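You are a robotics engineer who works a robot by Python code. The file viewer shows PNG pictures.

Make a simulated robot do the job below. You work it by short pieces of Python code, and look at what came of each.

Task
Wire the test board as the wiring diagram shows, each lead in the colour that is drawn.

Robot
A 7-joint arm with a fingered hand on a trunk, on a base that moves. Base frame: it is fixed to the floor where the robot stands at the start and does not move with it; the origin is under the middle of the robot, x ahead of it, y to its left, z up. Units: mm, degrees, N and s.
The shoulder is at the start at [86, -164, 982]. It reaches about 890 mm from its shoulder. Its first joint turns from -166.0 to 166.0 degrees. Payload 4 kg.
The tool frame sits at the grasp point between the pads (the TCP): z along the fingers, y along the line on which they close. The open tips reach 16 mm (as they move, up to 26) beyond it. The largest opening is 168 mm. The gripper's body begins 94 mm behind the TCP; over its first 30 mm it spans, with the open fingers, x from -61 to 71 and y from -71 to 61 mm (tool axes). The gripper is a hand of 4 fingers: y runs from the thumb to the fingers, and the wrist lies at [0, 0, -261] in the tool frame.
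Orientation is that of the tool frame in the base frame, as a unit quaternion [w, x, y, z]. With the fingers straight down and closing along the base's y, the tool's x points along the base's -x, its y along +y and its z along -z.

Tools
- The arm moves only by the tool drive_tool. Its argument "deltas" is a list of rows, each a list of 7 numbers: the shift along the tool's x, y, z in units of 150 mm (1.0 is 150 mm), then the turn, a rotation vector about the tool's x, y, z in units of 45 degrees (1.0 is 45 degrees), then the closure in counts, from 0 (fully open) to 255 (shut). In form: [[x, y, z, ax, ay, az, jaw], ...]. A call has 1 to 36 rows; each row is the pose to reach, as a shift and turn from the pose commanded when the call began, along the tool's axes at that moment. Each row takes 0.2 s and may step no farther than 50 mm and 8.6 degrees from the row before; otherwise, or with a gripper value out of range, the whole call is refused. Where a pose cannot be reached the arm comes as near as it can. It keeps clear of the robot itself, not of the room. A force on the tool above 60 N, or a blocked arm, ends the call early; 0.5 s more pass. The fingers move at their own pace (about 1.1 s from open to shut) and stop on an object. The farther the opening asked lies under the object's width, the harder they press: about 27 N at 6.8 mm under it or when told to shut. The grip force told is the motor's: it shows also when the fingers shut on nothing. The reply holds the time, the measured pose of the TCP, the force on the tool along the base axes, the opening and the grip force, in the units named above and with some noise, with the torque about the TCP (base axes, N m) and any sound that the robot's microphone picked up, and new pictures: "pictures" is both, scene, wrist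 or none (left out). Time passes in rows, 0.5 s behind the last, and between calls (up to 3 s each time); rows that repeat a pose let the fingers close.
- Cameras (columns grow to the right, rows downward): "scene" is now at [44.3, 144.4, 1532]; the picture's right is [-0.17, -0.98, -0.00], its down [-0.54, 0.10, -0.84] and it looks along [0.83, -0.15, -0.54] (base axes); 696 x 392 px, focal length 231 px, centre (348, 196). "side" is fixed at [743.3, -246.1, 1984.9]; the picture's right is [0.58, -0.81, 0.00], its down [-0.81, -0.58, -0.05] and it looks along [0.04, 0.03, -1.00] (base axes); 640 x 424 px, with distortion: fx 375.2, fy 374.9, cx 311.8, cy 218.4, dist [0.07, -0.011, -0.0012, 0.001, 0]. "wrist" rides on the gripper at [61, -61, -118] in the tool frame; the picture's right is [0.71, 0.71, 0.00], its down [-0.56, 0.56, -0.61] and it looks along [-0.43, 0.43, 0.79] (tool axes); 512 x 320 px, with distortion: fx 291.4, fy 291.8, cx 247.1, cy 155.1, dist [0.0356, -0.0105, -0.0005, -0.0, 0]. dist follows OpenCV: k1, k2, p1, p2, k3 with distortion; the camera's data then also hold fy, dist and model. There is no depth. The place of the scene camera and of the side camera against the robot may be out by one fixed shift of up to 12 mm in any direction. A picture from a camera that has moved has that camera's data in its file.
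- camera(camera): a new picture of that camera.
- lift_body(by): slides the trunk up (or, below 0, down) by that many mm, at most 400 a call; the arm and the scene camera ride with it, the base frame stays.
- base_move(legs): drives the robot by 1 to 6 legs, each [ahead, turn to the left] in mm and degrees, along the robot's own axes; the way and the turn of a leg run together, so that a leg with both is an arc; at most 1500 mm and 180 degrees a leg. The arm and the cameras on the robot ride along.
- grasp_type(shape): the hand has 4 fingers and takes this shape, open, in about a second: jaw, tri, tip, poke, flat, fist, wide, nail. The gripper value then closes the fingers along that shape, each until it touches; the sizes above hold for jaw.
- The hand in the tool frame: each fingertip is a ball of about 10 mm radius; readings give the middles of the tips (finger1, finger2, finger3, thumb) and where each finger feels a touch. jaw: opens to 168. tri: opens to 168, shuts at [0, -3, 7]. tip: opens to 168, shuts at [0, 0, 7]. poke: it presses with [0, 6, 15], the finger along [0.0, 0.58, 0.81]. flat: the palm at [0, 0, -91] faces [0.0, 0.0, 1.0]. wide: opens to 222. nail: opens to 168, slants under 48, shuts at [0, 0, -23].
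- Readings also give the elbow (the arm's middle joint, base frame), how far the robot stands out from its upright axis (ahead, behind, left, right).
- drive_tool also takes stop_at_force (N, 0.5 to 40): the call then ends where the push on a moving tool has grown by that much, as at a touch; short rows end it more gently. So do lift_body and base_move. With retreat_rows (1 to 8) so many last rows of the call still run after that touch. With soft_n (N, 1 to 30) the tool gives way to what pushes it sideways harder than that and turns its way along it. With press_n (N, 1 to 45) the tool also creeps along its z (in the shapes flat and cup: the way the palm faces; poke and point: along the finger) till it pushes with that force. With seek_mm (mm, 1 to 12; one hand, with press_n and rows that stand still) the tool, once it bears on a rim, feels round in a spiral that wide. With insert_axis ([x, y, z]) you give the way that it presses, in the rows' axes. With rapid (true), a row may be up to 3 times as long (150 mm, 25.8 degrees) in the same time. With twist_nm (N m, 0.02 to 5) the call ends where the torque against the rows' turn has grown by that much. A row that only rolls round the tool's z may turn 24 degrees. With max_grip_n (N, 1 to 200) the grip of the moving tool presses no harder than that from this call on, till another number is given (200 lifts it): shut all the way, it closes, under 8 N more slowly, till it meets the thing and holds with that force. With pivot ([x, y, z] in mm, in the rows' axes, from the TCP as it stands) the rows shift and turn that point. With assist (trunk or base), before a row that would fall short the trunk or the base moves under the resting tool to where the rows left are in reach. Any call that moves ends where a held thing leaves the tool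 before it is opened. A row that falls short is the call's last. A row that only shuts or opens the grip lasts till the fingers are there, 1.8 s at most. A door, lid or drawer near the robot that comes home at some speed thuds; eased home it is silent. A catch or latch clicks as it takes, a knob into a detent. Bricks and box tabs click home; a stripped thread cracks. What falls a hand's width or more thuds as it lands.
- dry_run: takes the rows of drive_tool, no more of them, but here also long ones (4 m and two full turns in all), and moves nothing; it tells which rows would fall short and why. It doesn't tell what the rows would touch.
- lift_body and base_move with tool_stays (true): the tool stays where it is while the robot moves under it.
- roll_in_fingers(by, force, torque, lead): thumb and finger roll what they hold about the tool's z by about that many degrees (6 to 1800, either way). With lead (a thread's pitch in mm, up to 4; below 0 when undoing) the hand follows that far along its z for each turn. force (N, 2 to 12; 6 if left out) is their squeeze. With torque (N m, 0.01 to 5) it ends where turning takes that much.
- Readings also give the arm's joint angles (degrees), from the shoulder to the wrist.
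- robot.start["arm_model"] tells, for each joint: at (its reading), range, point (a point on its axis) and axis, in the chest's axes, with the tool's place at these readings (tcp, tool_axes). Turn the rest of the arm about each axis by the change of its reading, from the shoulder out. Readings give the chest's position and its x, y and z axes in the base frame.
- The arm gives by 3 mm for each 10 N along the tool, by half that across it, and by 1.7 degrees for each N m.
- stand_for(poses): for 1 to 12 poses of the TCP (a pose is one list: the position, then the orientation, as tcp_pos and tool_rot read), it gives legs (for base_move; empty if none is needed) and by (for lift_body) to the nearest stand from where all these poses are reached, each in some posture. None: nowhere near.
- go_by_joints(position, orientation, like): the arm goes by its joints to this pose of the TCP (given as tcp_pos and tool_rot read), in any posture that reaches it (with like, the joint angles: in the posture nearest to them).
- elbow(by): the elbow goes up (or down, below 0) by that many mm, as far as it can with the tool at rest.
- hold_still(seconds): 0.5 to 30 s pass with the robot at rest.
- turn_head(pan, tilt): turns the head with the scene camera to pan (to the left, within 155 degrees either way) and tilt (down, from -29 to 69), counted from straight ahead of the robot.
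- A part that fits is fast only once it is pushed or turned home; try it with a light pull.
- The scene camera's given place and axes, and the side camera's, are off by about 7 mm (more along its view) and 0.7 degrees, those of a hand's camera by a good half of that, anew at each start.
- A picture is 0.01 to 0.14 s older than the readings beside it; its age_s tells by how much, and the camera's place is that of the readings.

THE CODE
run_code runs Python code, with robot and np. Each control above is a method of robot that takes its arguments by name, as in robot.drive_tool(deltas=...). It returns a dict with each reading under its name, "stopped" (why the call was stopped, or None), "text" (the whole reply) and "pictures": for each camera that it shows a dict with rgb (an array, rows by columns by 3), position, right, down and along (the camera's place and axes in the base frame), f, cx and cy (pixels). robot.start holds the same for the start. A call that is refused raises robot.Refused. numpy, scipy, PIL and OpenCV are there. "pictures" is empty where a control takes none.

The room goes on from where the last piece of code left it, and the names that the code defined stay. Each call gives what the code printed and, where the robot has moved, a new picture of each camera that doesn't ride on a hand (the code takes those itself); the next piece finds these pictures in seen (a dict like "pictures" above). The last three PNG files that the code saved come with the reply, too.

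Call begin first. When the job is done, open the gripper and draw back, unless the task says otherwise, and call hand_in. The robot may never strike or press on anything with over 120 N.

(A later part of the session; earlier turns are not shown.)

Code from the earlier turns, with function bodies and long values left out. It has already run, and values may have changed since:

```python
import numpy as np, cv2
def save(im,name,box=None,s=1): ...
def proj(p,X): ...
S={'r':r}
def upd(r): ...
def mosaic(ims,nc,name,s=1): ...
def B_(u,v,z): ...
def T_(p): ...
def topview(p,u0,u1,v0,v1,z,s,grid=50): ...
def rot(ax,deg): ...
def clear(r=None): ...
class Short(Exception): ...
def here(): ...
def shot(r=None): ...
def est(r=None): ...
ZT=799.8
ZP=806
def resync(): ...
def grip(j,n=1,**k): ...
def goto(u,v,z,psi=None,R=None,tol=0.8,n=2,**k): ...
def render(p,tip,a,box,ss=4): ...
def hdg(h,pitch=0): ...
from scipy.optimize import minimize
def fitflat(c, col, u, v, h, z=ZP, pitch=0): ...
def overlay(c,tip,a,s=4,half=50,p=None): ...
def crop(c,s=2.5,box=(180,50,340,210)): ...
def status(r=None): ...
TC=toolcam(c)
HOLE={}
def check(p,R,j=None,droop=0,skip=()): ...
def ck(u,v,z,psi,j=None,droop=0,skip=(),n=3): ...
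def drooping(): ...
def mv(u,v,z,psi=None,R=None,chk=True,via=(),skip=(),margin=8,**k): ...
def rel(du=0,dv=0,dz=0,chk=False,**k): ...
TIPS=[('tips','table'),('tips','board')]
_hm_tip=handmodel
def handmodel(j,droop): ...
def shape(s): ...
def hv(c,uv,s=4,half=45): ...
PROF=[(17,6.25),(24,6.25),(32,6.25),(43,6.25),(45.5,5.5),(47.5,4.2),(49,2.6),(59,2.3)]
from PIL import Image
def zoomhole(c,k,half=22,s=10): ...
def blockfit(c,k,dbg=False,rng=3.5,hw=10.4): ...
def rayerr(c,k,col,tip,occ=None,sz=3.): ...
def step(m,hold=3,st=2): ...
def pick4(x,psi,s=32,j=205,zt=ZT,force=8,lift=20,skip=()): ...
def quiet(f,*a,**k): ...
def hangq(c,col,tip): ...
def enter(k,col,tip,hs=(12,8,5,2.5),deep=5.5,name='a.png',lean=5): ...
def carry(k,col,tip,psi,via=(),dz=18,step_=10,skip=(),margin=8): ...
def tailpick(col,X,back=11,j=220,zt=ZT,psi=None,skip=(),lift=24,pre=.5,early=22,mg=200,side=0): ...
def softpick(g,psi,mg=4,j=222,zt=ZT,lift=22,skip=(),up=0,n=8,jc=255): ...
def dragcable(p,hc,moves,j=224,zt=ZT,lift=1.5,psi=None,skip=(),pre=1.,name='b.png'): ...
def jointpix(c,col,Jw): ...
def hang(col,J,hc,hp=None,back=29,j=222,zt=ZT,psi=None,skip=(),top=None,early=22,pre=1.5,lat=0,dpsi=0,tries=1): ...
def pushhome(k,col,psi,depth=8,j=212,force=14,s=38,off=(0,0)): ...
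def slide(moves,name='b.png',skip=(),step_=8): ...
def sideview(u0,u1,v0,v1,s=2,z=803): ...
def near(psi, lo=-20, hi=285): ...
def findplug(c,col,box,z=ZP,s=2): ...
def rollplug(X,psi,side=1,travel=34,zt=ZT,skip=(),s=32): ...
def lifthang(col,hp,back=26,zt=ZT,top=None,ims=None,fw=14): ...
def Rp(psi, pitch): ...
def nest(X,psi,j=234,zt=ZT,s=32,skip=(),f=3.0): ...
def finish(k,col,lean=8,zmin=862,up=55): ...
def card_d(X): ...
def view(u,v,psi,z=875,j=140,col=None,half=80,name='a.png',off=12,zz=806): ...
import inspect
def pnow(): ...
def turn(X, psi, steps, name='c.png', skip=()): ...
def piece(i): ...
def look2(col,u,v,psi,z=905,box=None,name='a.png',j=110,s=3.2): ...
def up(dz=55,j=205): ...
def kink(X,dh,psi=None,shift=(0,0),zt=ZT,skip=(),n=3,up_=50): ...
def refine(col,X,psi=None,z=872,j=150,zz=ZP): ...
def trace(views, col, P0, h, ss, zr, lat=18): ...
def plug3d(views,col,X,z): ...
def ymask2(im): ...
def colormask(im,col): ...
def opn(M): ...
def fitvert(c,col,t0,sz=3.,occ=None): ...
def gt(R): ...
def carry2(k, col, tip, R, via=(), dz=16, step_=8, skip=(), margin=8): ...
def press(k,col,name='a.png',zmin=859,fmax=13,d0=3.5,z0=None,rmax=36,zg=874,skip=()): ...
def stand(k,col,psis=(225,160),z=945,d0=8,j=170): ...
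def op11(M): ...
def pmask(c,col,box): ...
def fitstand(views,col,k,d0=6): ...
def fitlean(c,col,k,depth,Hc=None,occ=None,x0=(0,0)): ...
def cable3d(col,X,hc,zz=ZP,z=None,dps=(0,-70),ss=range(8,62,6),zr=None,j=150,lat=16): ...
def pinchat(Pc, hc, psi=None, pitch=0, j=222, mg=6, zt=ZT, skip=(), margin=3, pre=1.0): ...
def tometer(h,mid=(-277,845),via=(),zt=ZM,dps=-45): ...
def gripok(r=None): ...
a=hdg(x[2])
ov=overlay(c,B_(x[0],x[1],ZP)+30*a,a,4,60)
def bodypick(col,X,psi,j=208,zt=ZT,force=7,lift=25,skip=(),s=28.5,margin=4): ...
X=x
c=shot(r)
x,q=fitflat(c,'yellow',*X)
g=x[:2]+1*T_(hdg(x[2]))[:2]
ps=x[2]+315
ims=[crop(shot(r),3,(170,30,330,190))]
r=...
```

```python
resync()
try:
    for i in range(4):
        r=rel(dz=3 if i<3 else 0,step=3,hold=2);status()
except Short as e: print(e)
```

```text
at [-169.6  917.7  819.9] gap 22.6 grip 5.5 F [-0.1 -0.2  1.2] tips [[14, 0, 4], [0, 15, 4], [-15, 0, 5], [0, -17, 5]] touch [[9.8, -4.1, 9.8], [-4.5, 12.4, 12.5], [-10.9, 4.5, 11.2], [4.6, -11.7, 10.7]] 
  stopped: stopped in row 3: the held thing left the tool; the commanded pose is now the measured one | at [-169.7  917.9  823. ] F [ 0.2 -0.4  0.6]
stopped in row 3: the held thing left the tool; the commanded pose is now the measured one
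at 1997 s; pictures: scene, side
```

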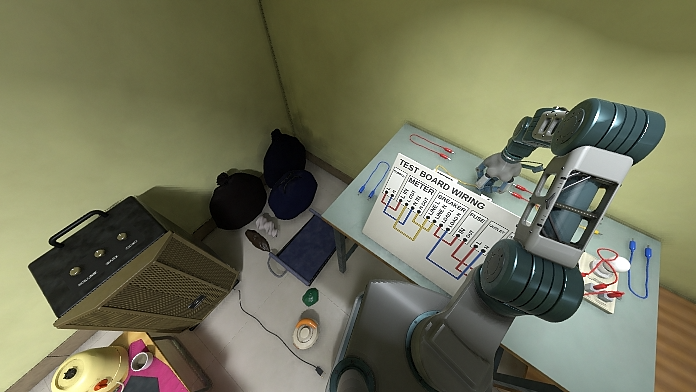

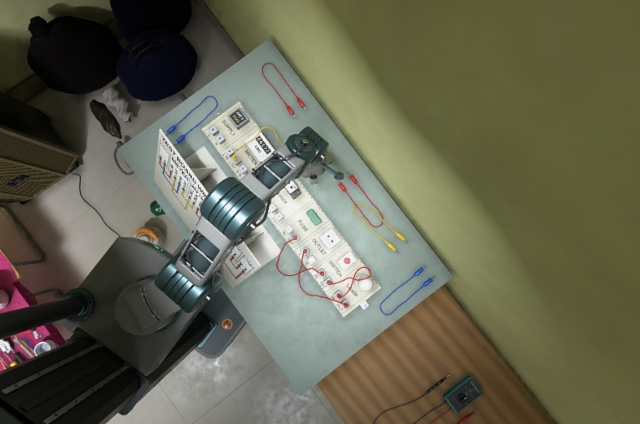

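```python
def bodypick(col,X,psi,j=216,zt=ZT,force=8,lift=25,skip=(),s=29.5,margin=4):
    X=np.array(X,float);sk=TIPS+list(skip);dps=psi-X[2]
    g=X[:2]-(s-30)*T_(hdg(X[2]))[:2]
    if np.hypot(*(here()[:2]-g))>12 or here()[2]>zt+60: r=mv(g[0],g[1],max(zt+50,min(here()[2],zt+80)),psi,j=200,step=20,skip=sk,margin=margin)
    for i in range(4):
        r=goto(g[0],g[1],zt+35,X[2]+dps,j=200,step=10,hold=2,skip=sk,margin=margin,tol=.7,pictures='wrist');c=shot()
        x,q=fitflat(c,col,*X,zt+6.2)
        if q>.85 and np.hypot(*(x[:2]-X[:2]))<9: X=x;g=X[:2]-(s-30)*T_(hdg(X[2]))[:2]
        else: print('no refit',x,q)
        goto(g[0],g[1],zt+30,X[2]+dps,j=j,step=5,hold=2,chk=False,tol=.6)
        w=ck(g[0],g[1],zt+18,X[2]+dps,j,skip=sk,n=1)[0];assert w[0]>-1.5,w
        r=quiet(rel,dz=-17,step=3,stop_at_force=2.5);z=est()[2]
        if z>zt+22: status();raise Short('early')
        r=rel(dz=-.8);r=grip(255,6,max_grip_n=force);ft=r['fingertips'];print('shut z%.1f'%est()[2],np.round(ft).astype(int).tolist(),r['finger_gap'],T_(r['force'])[2].round(1));resync()
        try:
            r=quiet(rel,dz=8,step=3,hold=3)
            if gripok(r): break
        except Short: r=S['r']
        print('poor grip at s',s,r.get('touch'));ft=r['fingertips']
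        d=np.hypot(*ft[0][:2])+np.hypot(*ft[3][:2])-np.hypot(*ft[1][:2])-np.hypot(*ft[2][:2]);s-=np.sign(d)*(abs(d)>2)
        resync();r=quiet(mv,*here()[:2],zt+19,chk=False,step=3,stop_at_force=2);grip(j-6,3,max_grip_n=200);resync()
    else: raise Short('no good grip')
    r=rel(dz=lift-8,step=6,pictures='wrist',hold=1);print('held: gap',r['finger_gap'],[x and x[2] for x in r['touch']]);return shot(r)
grip(208,3,max_grip_n=200);resync()
c=bodypick('yellow',x,x[2]+315,margin=1)
tometer(315,via=[(-190,925,900,x[2]+310),(-250,885,910,300)])
```

```text
shut z816.6 [[18, 0, 6], [0, 17, 5], [-18, 0, 5], [0, -18, 6]] 20.9 1.9
poor grip at s 29.5 [[12.0, -5.5, 13.9], [-5.0, 13.0, 13.8], [-13.8, 4.8, 13.4], [3.6, -8.4, 9.4]]
shut z817.3 [[19, 0, 6], [1, 17, 6], [-18, 0, 6], [0, -17, 5]] 22.3 1.9
poor grip at s 30.5 [[8.2, -4.5, 9.7], [-5.7, 13.1, 13.9], [-13.1, 5.0, 14.4], [6.3, -12.0, 11.3]]
shut z819.2 [[14, 0, 4], [0, 15, 4], [-15, 0, 5], [1, -16, 4]] 21.0 5.0
poor grip at s 31.5 [None, [-5.9, 13.1, 14.3], [-14.0, 5.2, 14.2], None]
shut z817.4 [[18, 0, 6], [0, 18, 6], [-18, -1, 6], [0, -18, 6]] 20.7 2.0
poor grip at s 32.5 [[12.2, -3.7, 14.5], [-2.0, 9.3, 9.6], [-10.2, 5.0, 11.1], [4.7, -14.7, 14.3]]
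Traceback (most recent call last):
  File "code260", line 25, in <module>
    c=bodypick('yellow',x,x[2]+315,margin=1)
  File "code260", line 22, in bodypick
    else: raise Short('no good grip')
          ^^^^^^^^^^^^^^^^^^^^^^^^^^^
Short: no good grip
at 2040 s; pictures: scene, side
```

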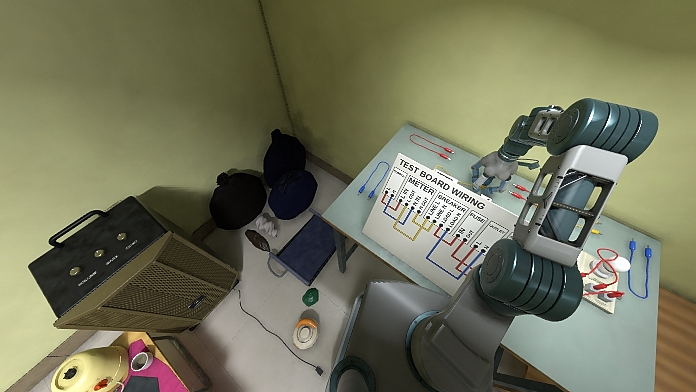

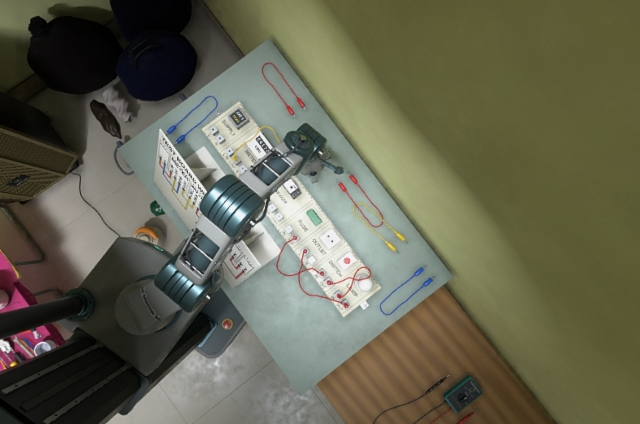

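```python
resync();r=mv(-170,900,930,step=20,j=150)
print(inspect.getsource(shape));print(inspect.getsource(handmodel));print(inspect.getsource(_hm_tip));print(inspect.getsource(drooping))
r=upd(robot.grasp_type(shape='nail'));S['j']=0;ims=[]
for j in (0,150,180,200,215,230,245,255):
    r=grip(j,3,pictures='wrist');print(j,r['finger_gap'],np.round(r['fingertips']).astype(int).tolist())
    if j in (150,200,230,255): ims.append(shot(r)['rgb'])
mosaic(ims,2,'a.png',1.3)
```

```text
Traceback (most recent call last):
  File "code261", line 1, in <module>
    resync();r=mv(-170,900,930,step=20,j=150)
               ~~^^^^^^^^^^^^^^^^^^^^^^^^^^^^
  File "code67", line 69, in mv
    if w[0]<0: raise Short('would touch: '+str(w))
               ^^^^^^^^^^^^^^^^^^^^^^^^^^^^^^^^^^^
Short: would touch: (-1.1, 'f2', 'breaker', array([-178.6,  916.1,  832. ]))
at 2040 s; pictures: none, as the robot has not moved
```

```python
r=rel(dz=60,step=12);r=mv(-170,900,935,step=20,j=150)
r=upd(robot.grasp_type(shape='nail'));S['j']=0;ims=[]
for j in (0,150,180,200,215,230,245,255):
    r=grip(j,3,pictures='wrist');print(j,r['finger_gap'],np.round(r['fingertips']).astype(int).tolist())
    if j in (150,200,230,255): ims.append(shot(r)['rgb'])
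mosaic(ims,2,'a.png',1.3)
```

```text
0 167.9 [[123, 0, -13], [1, 94, 7], [-124, 0, -13], [0, -94, 6]]
150 69.0 [[124, 0, -13], [-1, 44, 3], [-126, 0, -13], [0, -44, 3]]
180 49.4 [[124, 1, -12], [0, 33, -22], [-123, 1, -13], [1, -34, -21]]
200 36.3 [[124, 1, -13], [0, 27, -23], [-124, 1, -13], [0, -28, -23]]
215 27.0 [[124, 1, -13], [0, 24, -24], [-124, 0, -12], [1, -23, -24]]
230 16.5 [[124, 1, -13], [0, 18, -22], [-124, 1, -13], [0, -16, -24]]
245 6.6 [[123, 0, -10], [0, 10, -24], [-122, 0, -11], [0, -12, -24]]
255 0.0 [[111, 0, -3], [0, 6, -25], [-110, 1, -4], [0, -6, -25]]
at 2055 s; pictures: scene, side, a.png
```

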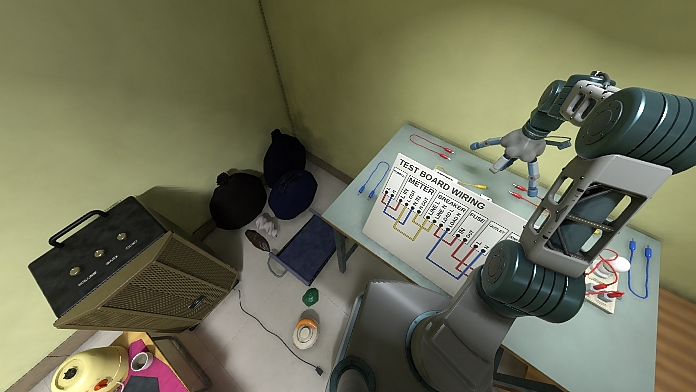

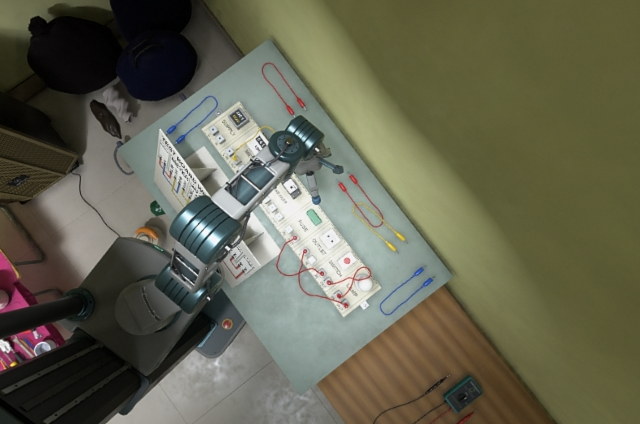

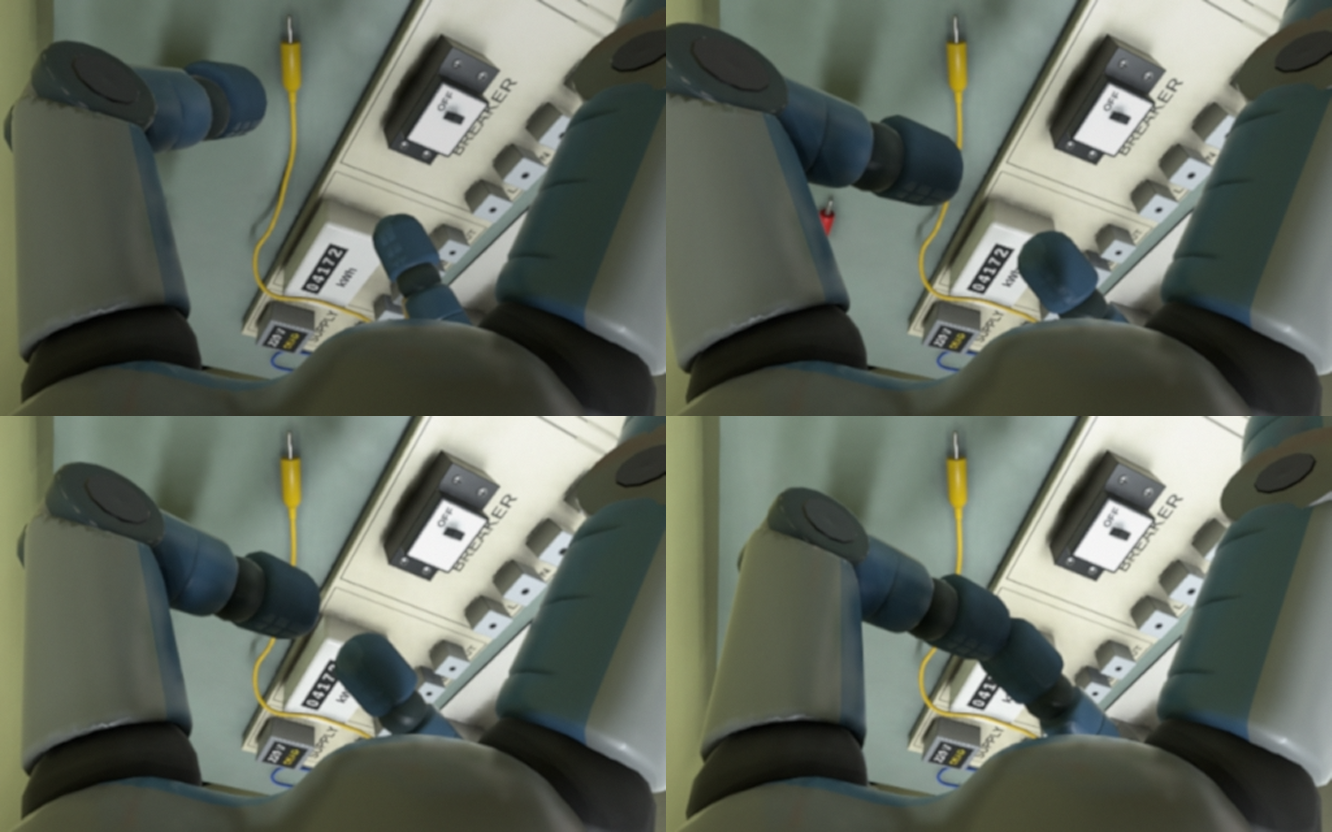

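```python
r=grip(150,3);shape('jaw');grip(150,4)
L=look2('yellow',-172,918,337,z=895,box=(-250,-100,865,970),j=150)
X=refine('yellow',L[0],L[0][2]+315,z=875)
grip(222,3)
try:
    c=pick4(X,X[2]+315,j=222,s=31,lift=14)
    r=rel(hold=4);status()
except Short as e: print(e)
```

```text
[[-176.2, 920.5, 24.6]]
plug [-176.1  920.9   24.4] q 0.96 from z 875
at [-176.6  919.7  819.4] gap 20.5 grip 5.4 F [-0.3 -0.3  2.8] tips [[14, 0, 4], [1, 14, 4], [-15, 0, 4], [1, -16, 5]] touch [[10.8, -5.2, 11.7], [-4.3, 11.0, 11.8], [-11.0, 3.9, 10.1], [4.3, -12.4, 10.1]] 
at [-174.6  919.2  830.1] gap 20.9 grip 8.3 F [-0.7  0.7  0.4] tips [[13, 0, 4], [1, 14, 4], [-13, 0, 4], [0, -16, 4]] touch [[13.0, -4.9, 15.1], [-4.2, 12.8, 14.8], [-14.0, 5.2, 14.7], [4.9, -15.0, 15.1]] 
at [-174.7  919.7  830.5] gap 20.9 grip 8.1 F [-0.  -0.3 -0. ] tips [[13, 0, 4], [1, 14, 4], [-13, 0, 4], [0, -16, 4]] touch [[13.8, -4.8, 14.7], [-5.1, 12.8, 15.5], [-14.1, 4.2, 15.3], [5.0, -14.9, 15.4]]
at 2071 s; pictures: scene, side, a.png
```

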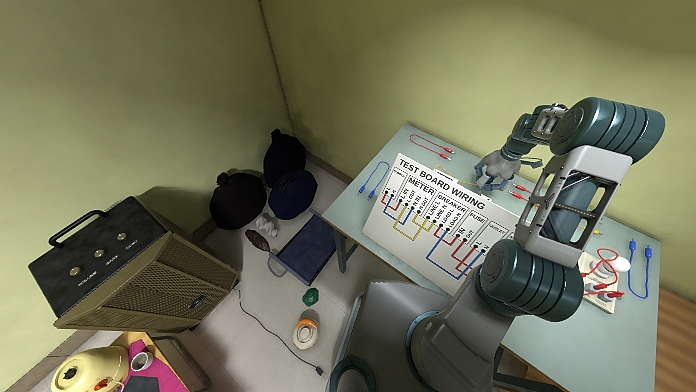

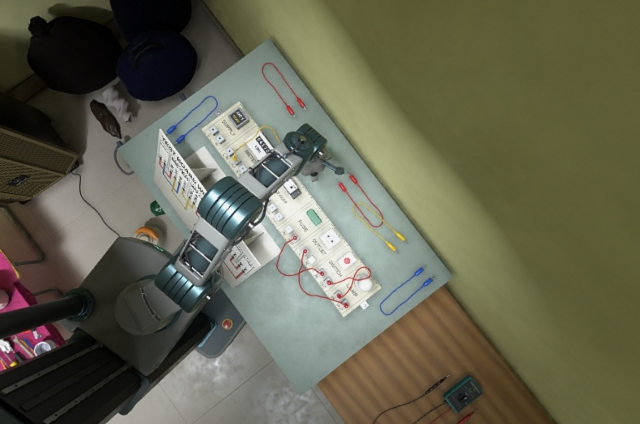

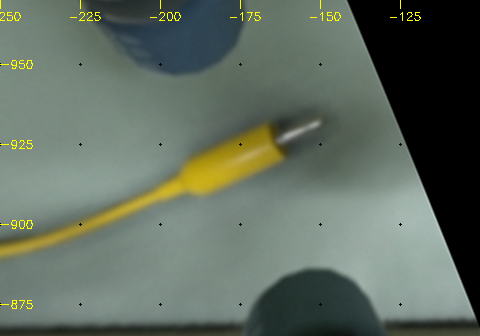

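```python
ps=pnow()
r=mv(-180,922,862,step=7,hold=1,skip=TIPS);status()
tometer(315,via=[(-205,915,893,ps-8),(-250,880,897,300)])
```

```text
at [-179.5  920.8  863.7] gap 20.9 grip 8.0 F [-1.  -0.1 -0.4] tips [[13, 0, 4], [1, 14, 4], [-13, 0, 4], [0, -16, 4]] touch [[13.3, -5.7, 14.7], [-5.2, 13.0, 15.0], [-13.4, 5.5, 15.0], [4.8, -15.0, 14.7]] 
at [-278.1  844.1  897.1] gap 20.9 grip 7.8 F [-1.2 -0.3  0. ] tips [[13, 0, 4], [1, 14, 4], [-13, 0, 4], [0, -16, 4]] touch [[13.4, -5.2, 15.4], [-4.6, 13.4, 14.8], [-13.6, 4.9, 15.4], [3.9, -16.0, 15.3]] 
set down at [-279.8  845.4  870.5] stopped in row 4: the force on the tool changed by as much as was asked; the commanded pose now lies on the row's line, as far along as the tool got
at 2084 s; pictures: scene, side, c.png
```

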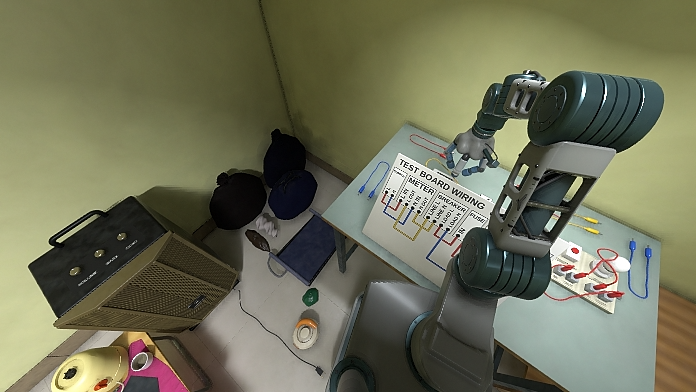

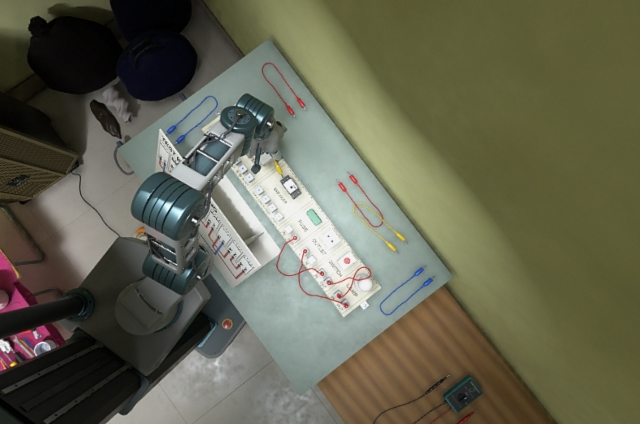

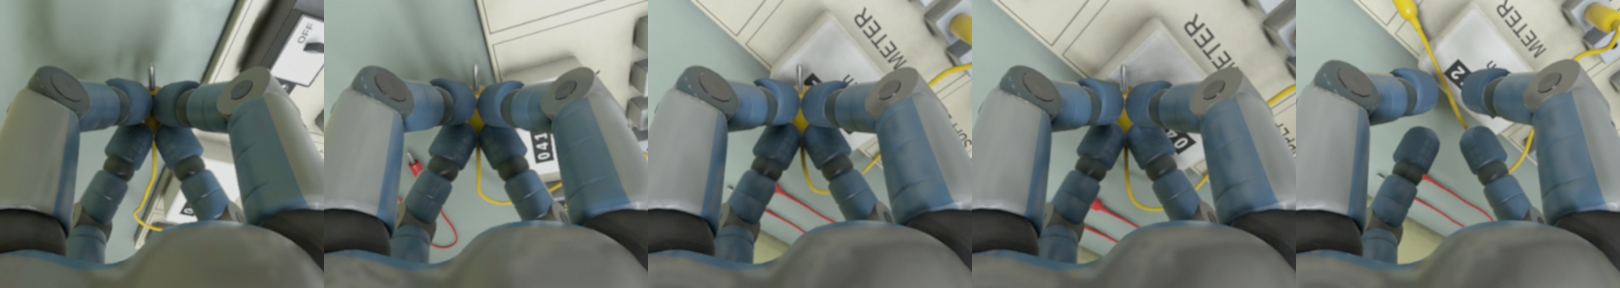

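```python
r=mv(-240,840,935,290,j=150,hold=2,pictures='wrist');c1=shot(r)
r=mv(-240,835,935,225,j=150,hold=2,pictures='wrist');c2=shot(r)
mosaic([c1['rgb'],c2['rgb']],2,'a.png',1.5)
mosaic([topview(c,-330,-160,770,900,830,4,25) for c in (c1,c2)],2,'b.png')
```

```text
at 2088 s; pictures: scene, side, a.png, b.png
```

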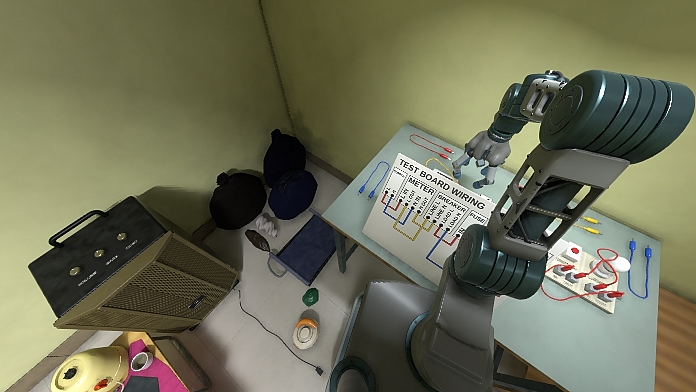

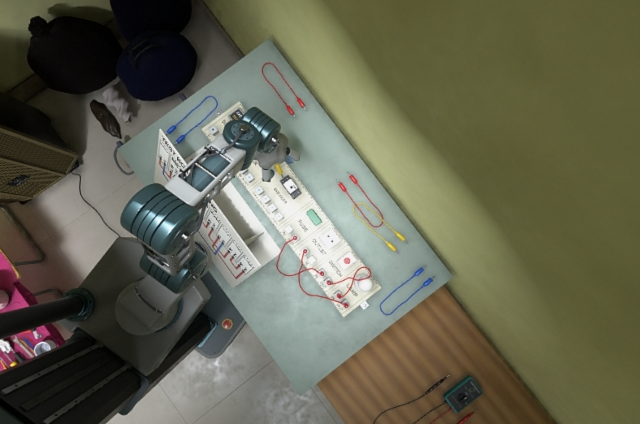

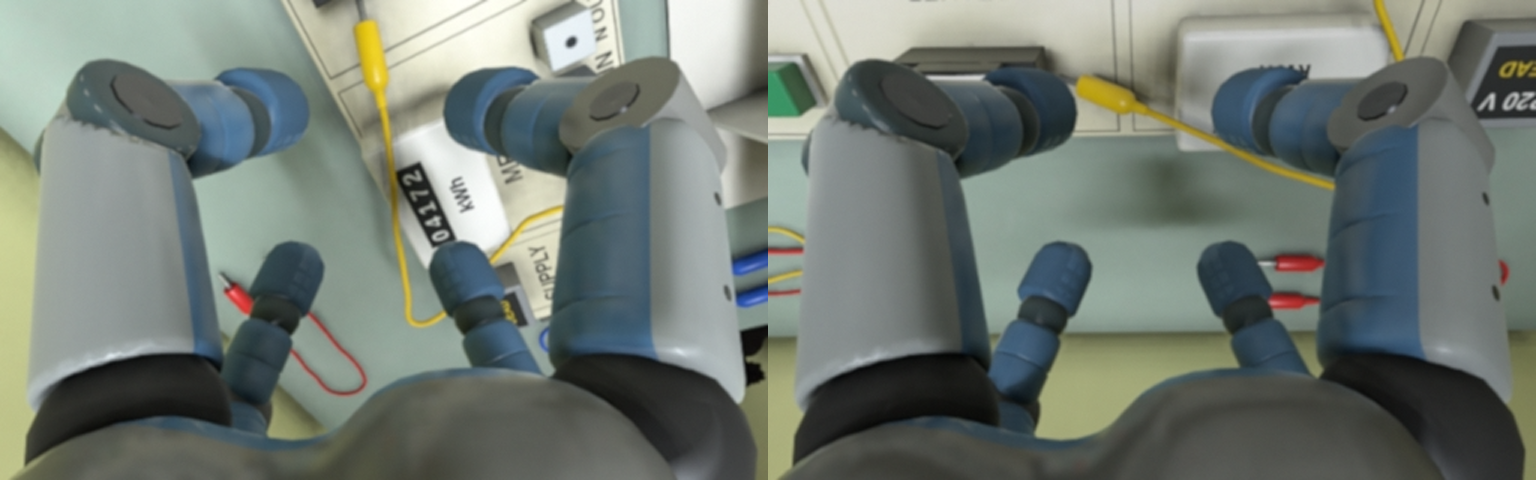

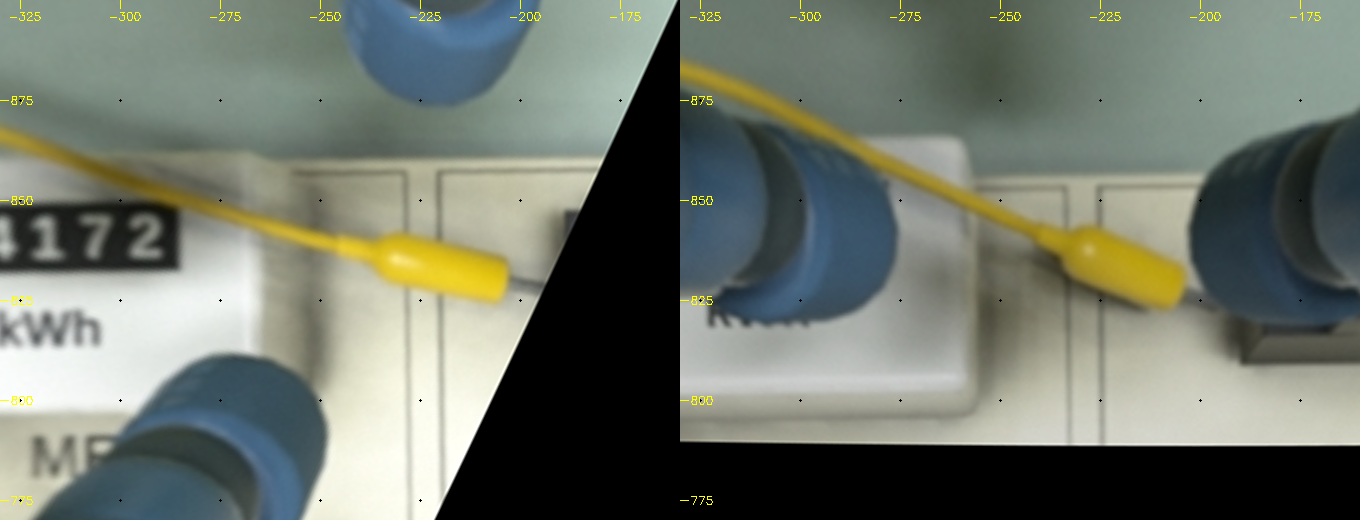

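```python
def plugfull(views,col,x0):
    # x: body middle u,v,z, heading, pitch(down +)
    data=[]
    for c in views:
        uv=proj(c,B_(*x0[:3]))[0].astype(int);box=(max(0,uv[0]-45),max(0,uv[1]-45),min(512,uv[0]+45),min(320,uv[1]+45));data.append((c,box,pmask(c,col,box)))
    def ax(x):
        h,p=np.radians(x[3:5]);return np.array([np.cos(h)*np.cos(p),np.sin(h)*np.cos(p),-np.sin(p)])
    def f(x):
        a=ax(x);return sum(((M-op11(render(c,B_(*(x[:3]+30*a)),B_(*a),box)))**2).sum() for c,box,M in data)/10
    x0=np.array(x0,float);r=minimize(f,x0,method='Nelder-Mead',options=dict(initial_simplex=x0+np.vstack([np.zeros(5),np.diag([4,4,6,10,15])]),xatol=.1,fatol=.02))
    x=r.x;a=ax(x);print('plug',x,'joint',x[:3]-27*a,'tip',x[:3]+30*a,round(r.fun,1));return x,x[:3]-27*a
x,J=plugfull([c1,c2],'yellow',[-220,833,832,-18,20])
P=trace([c1,c2],'yellow',J,-18,range(4,110,8),(815,885),18);print(np.round(P,1))
```

```text
plug [-217.8  832.5  829.9  -12.8   20.4] joint [-242.5  838.1  839.4] tip [-190.4  826.3  819.5] 18.9
[[-246.6  838.4  845.     1. ]
 [-254.2  840.7  847.7    1. ]
 [-262.   842.8  851.6    0.9]
 [-269.9  844.3  856.6    1. ]
 [-277.3  847.3  857.5    1. ]
 [-284.8  850.2  860.9    1. ]
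 [-292.3  852.9  863.1    0.9]
 [-299.9  855.4  866.     1. ]
 [-307.6  857.5  868.     1. ]
 [-315.4  859.5  869.1    1. ]
 [-323.2  861.5  870.1    1. ]
 [-330.8  863.9  869.9    1. ]
 [-337.7  868.7  861.4    0.3]
 [-344.3  874.2  850.1    0. ]]
at 2088 s; pictures: none, as the robot has not moved
```

```python
Pc=np.array([-289,851.6,862.2]);ps=360-19-45
R=Rp(ps,10);z_=T_(R[:,2]);t=Pc-9*z_;print(t,check(B_(*t),R,220,0,TIPS)[:3])
r=mv(*(t+[0,0,50]),R=R,j=220,step=15)
r=goto(*(t+[0,0,22]),R=R,step=8,hold=1,margin=2,tol=.7)
r=quiet(mv,*(t+[0,0,-2]),chk=False,step=3,stop_at_force=1.5,pictures='wrist');status();ims=[crop(shot(r),2,(150,0,350,220))]
r=grip(255,7,max_grip_n=6,pictures='wrist');status();ims.append(crop(shot(r),2,(150,0,350,220)));resync()
r=rel(dz=22,step=4,hold=2,pictures='wrist');ims.append(crop(shot(r),2,(150,0,350,220)))
mosaic(ims,3,'a.png')
```

```text
[-287.5  851.1  871.1] [(-3.4, 'f1tip', 'meter'), (43.3, 'f1', 'board'), (45.5, 'thumb', 'breaker')]
at [-288.3  851.1  870.5] gap 22.3 grip 0.1 F [ 0.6 -0.3  0.8] tips [[20, 0, 8], [0, 21, 7], [-21, 0, 7], [-1, -21, 7]] touch [None, None, None, [5.3, -22.2, 18.4]] 
at [-288.   850.8  871.4] gap 0.3 grip 6.7 F [ 0.3 -0.1  1.9] tips [[14, 1, 9], [0, 11, 9], [-12, 0, 9], [0, -10, 8]] touch [[10.8, -3.8, 15.0], None, None, None]
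at 2098 s; pictures: scene, side, a.png
```

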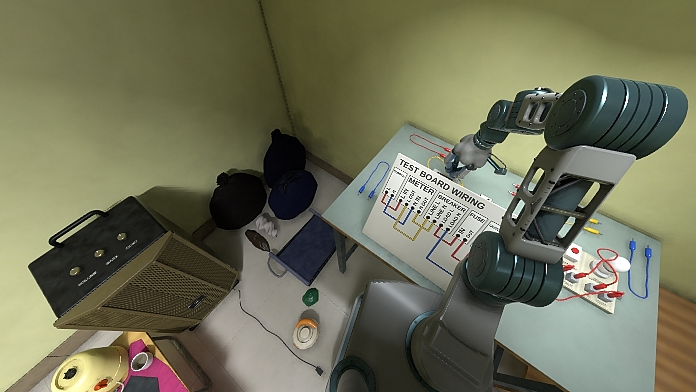

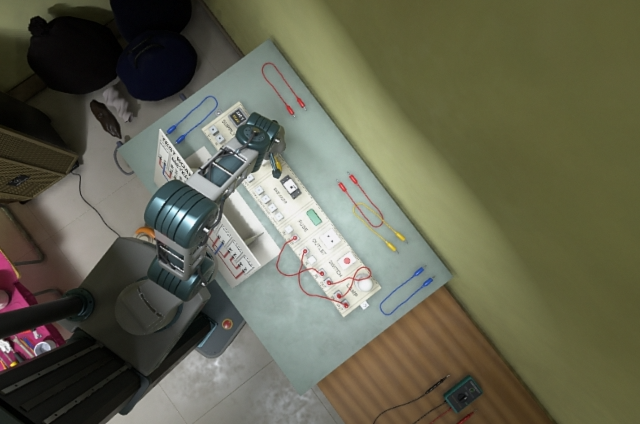

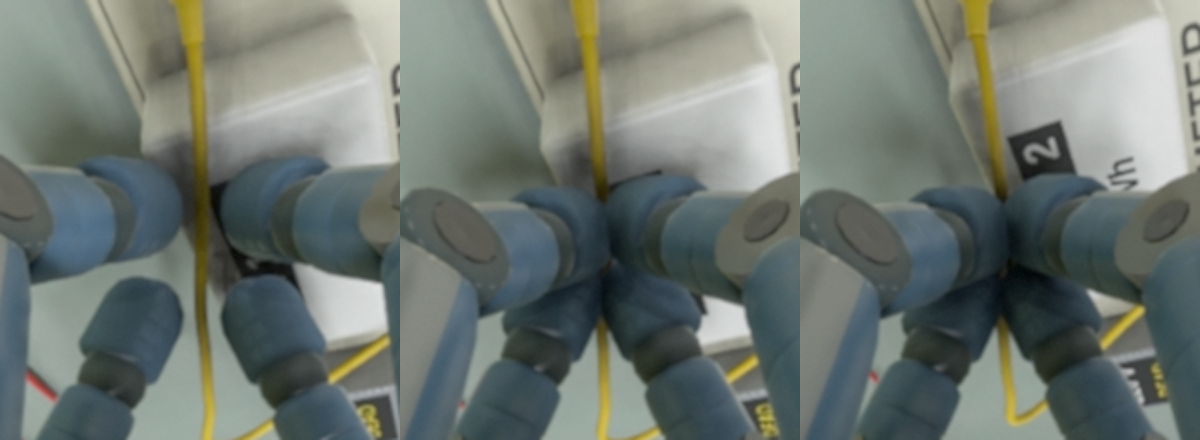

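```python
r=mv(-288,851,925,R=Rp(ps,10),step=5,hold=2,pictures='wrist');ims=[shot(r)['rgb']];status()
r=mv(-285,850,955,R=Rp(ps,-8),step=5,ang=3,hold=4,pictures='wrist');ims.append(shot(r)['rgb']);status()
mosaic(ims,2,'a.png',1.4)
p=robot.camera(camera='scene')['pictures']['scene'];save(p['rgb'],'b.png',(420,120,520,200),8)
```

```text
at [-287.6  852.5  923.8] gap 0.3 grip 2.9 F [-0.2 -0.3  0.1] tips [[14, 0, 9], [0, 12, 8], [-12, 0, 9], [0, -10, 9]] touch None 
at [-286.   849.7  955.2] gap 0.3 grip 2.8 F [ 0.2 -0.3  0. ] tips [[14, 0, 9], [0, 12, 8], [-12, 0, 9], [0, -10, 9]] touch None
at 2102 s; pictures: scene, side, a.png, b.png
```

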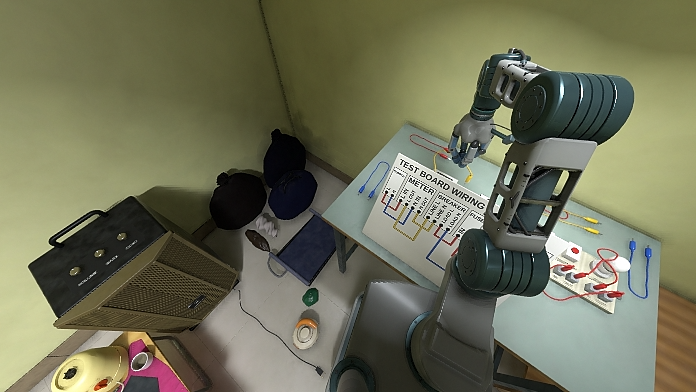

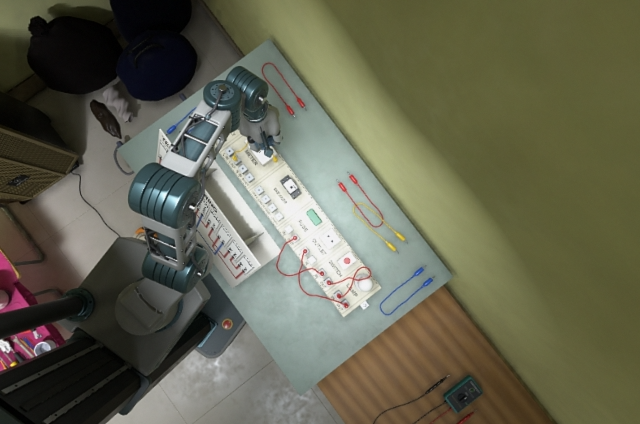

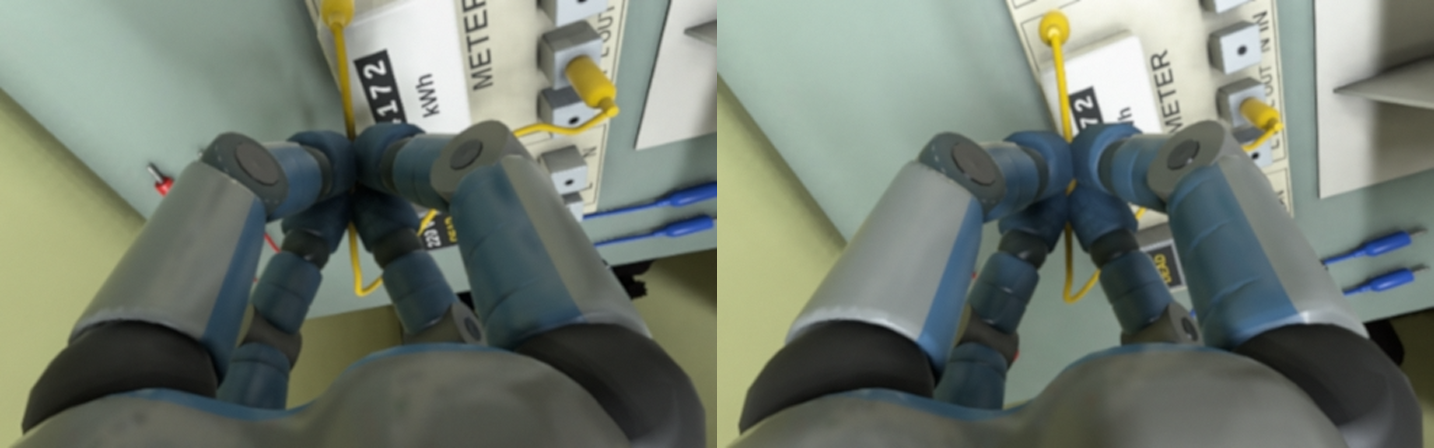

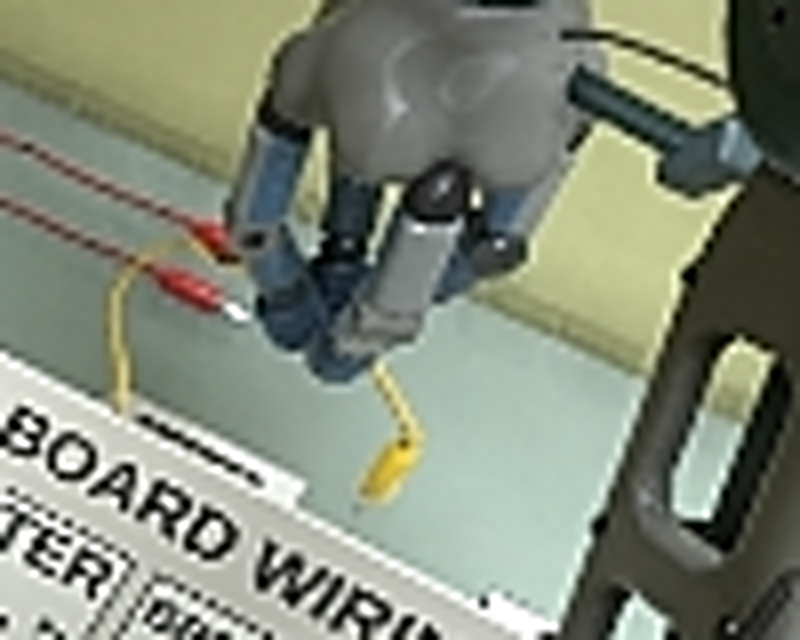

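```python
r=upd(robot.hold_still(seconds=2));c=shot()
tip,g=fitvert(c,'yellow',np.array([24,-34,88.]),12.);print(hangq(c,'yellow',tip));Image.fromarray(overlay(c,tip,g,5,45,p=TC)).save('b.png')
tip=carry2(7,'yellow',tip,Rp(262,-14),via=[(-262,825,960,Rp(280,-12)),(-240,795,958,Rp(266,-14))],margin=5,dz=20)
c=S['c'];t2,e,d,hh,ov=rayerr(c,7,'yellow',tip,sz=.5)
mosaic([cv2.resize(ov,(480,480)),cv2.resize(c['rgb'],(768,480))[:,144:624],cv2.resize(blockfit(c,7,True)[2],(480,480))],3,'a.png');print(clear(),d)
```

```text
tip [ 24.3 -32.2  89.2] world [-234.8  838.6  872.1]
(0.9278663992881775, 0.14712204039096832)
  via [-262  825  960] tip [ 20.  -28.7  88.5] [0.9 0.1]
  via [-240  795  958] tip [ 17.8 -26.2  88.1] [0.9 0.1]
  via [-239.  783.  936.] tip [ 16.9 -26.4  88.1] [0.9 0.1]
  tip [ 16.9 -26.4  88.1] height 19.1 ray err [ 1.8 -2.8] block [1.4 0.2] 0.13
{'j2': 20, 'up': 96, 'fore': 150, 'hand': 97} [ 0.  0. -1.]
at 2111 s; pictures: scene, side, b.png, a.png
```

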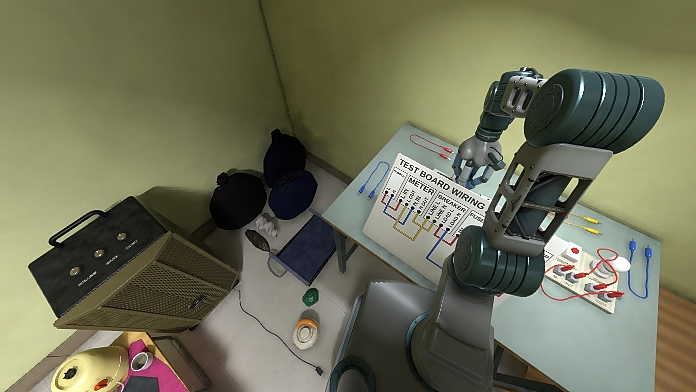

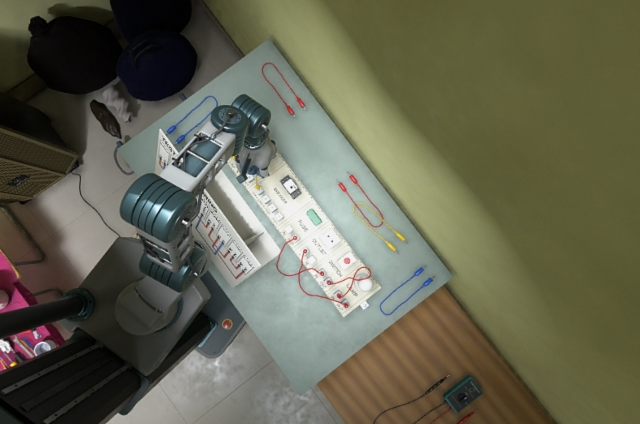

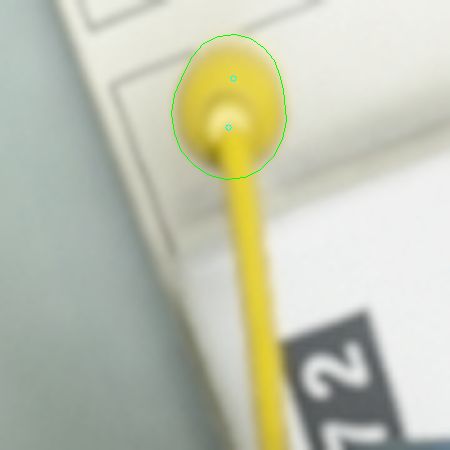

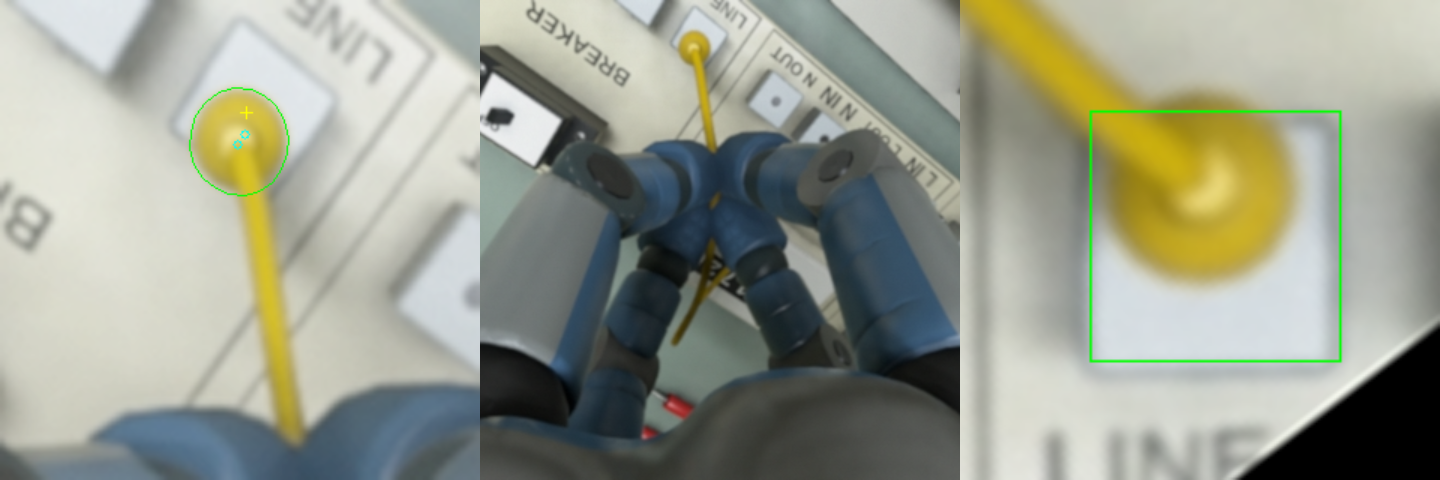

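```python
tip=enter(7,'yellow',tip,hs=(15,11,7,3),deep=13,lean=12)
```

```text
tip [ 16.9 -26.4  88.1] height 19.2 ray err [ 1.8 -2.6] block [1.4 0.4] 0.14
  tip [ 16.4 -26.5  88.1] height 15.0 ray err [-1.6 -0.3] block [0.2 0.4] 0.18
  tip [ 16.4 -26.3  88.1] height 10.9 ray err [ 0.3 -0.3] block [ 1.2 -0.2] 0.18
  tip [ 16.7 -26.8  88.1] height 7.5 ray err [-1.9  0.9] block [0.4 0.5] 0.21
  tip [ 17.7 -29.2  88. ] height 3.5 ray err [-1.2 -0.6] block [ 1.4 -1.4] 0.21
  tip [ 17.3 -29.9  88. ] height 2.0 ray err [-1.2  1.2] block [ 1.6 -0.2] 0.21
  tip [ 17.4 -29.8  88.1] height 2.8 ray err [-1.8  0.7] block [0.2 0. ] 0.2
  tip [ 17.4 -30.8  88.1] height 1.9 ray err [-1.2  0.5] block [ 0.6 -0.2] 0.2
  tip [ 17.4 -35.   87.9] height -10.8 ray err [-3.8  0.6] block [1.2 0.6] 0.17
at [-249.9  792.5  903.1] F [-0.  -0.   0.1]
at 2125 s; pictures: scene, side, a.png
```

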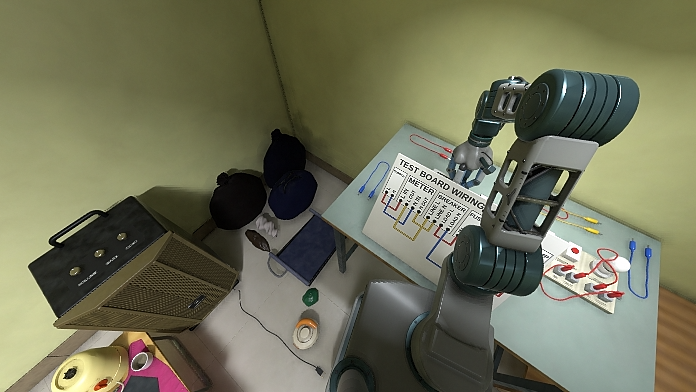

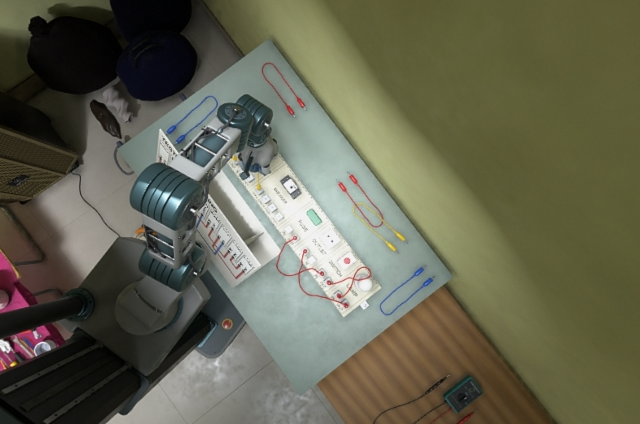

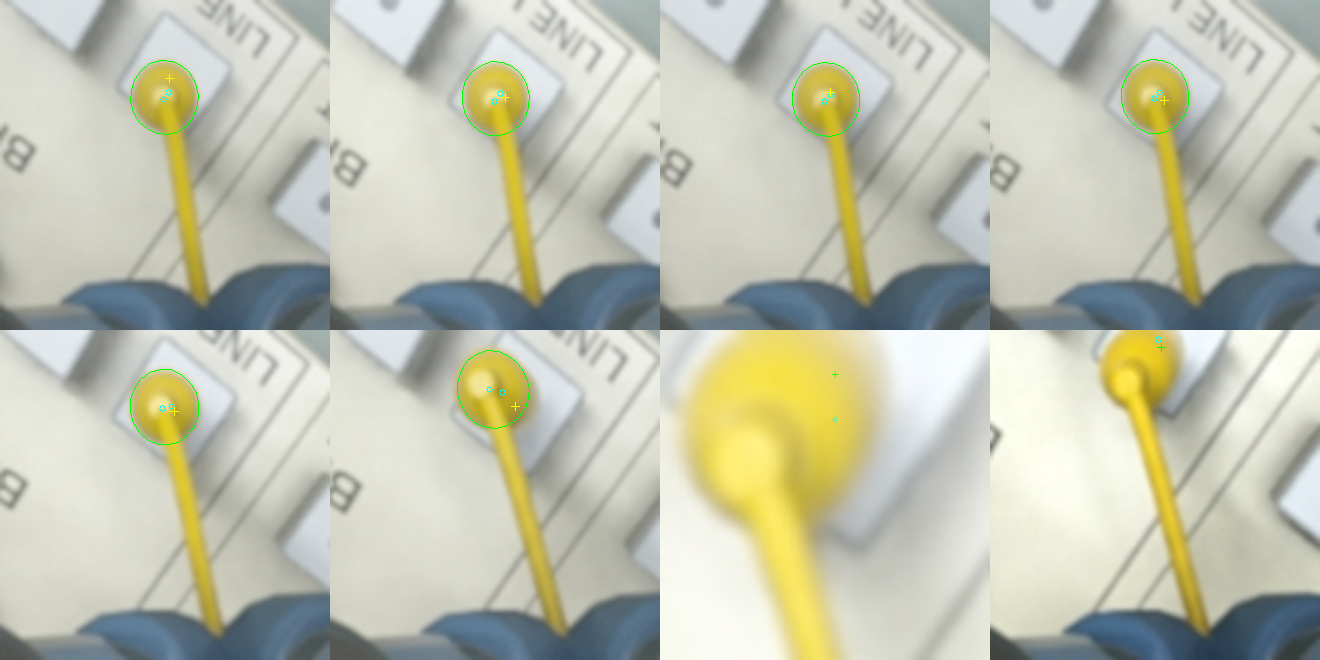

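```python
def rollview(k,col,ang,Jw=None,st=3.5):
    # turn the hand about the line from the fingertips to the plug's top
    Jw=np.array(HOLE[k]+[0,0,54]) if Jw is None else Jw
    p=here();ax=hdg(pnow()+45);Rr=rot(ax,ang);pv=B_(*Jw)
    t=T_(pv+Rr@(B_(*p)-pv));r=mv(*t,R=Rr@S['cR'],step=5,ang=st,hold=3,pictures='wrist',margin=3);return shot(r)
fw=T_(hdg(pnow()+45));sd=T_(hdg(pnow()-45))
c0=step(fw*9+sd*6+[0,0,6],3)
c1=rollview(7,'yellow',24);print(clear())
ims=[hv(c,proj(c,B_(*(HOLE[7]+[0,0,20])))[0],5,45) for c in (c0,c1)];mosaic(ims+[cv2.resize(zoomhole(c1,7,18,13),(450,450))],3,'a.png');status()
```

```text
{'j2': 27, 'up': 103, 'fore': 80, 'hand': 59}
at [-254.2  777.   901.2] gap 0.3 grip 3.1 F [0.2 0.1 0. ] tips [[14, 0, 9], [0, 10, 10], [-12, 0, 9], [0, -10, 9]] touch None
at 2129 s; pictures: scene, side, a.png
```

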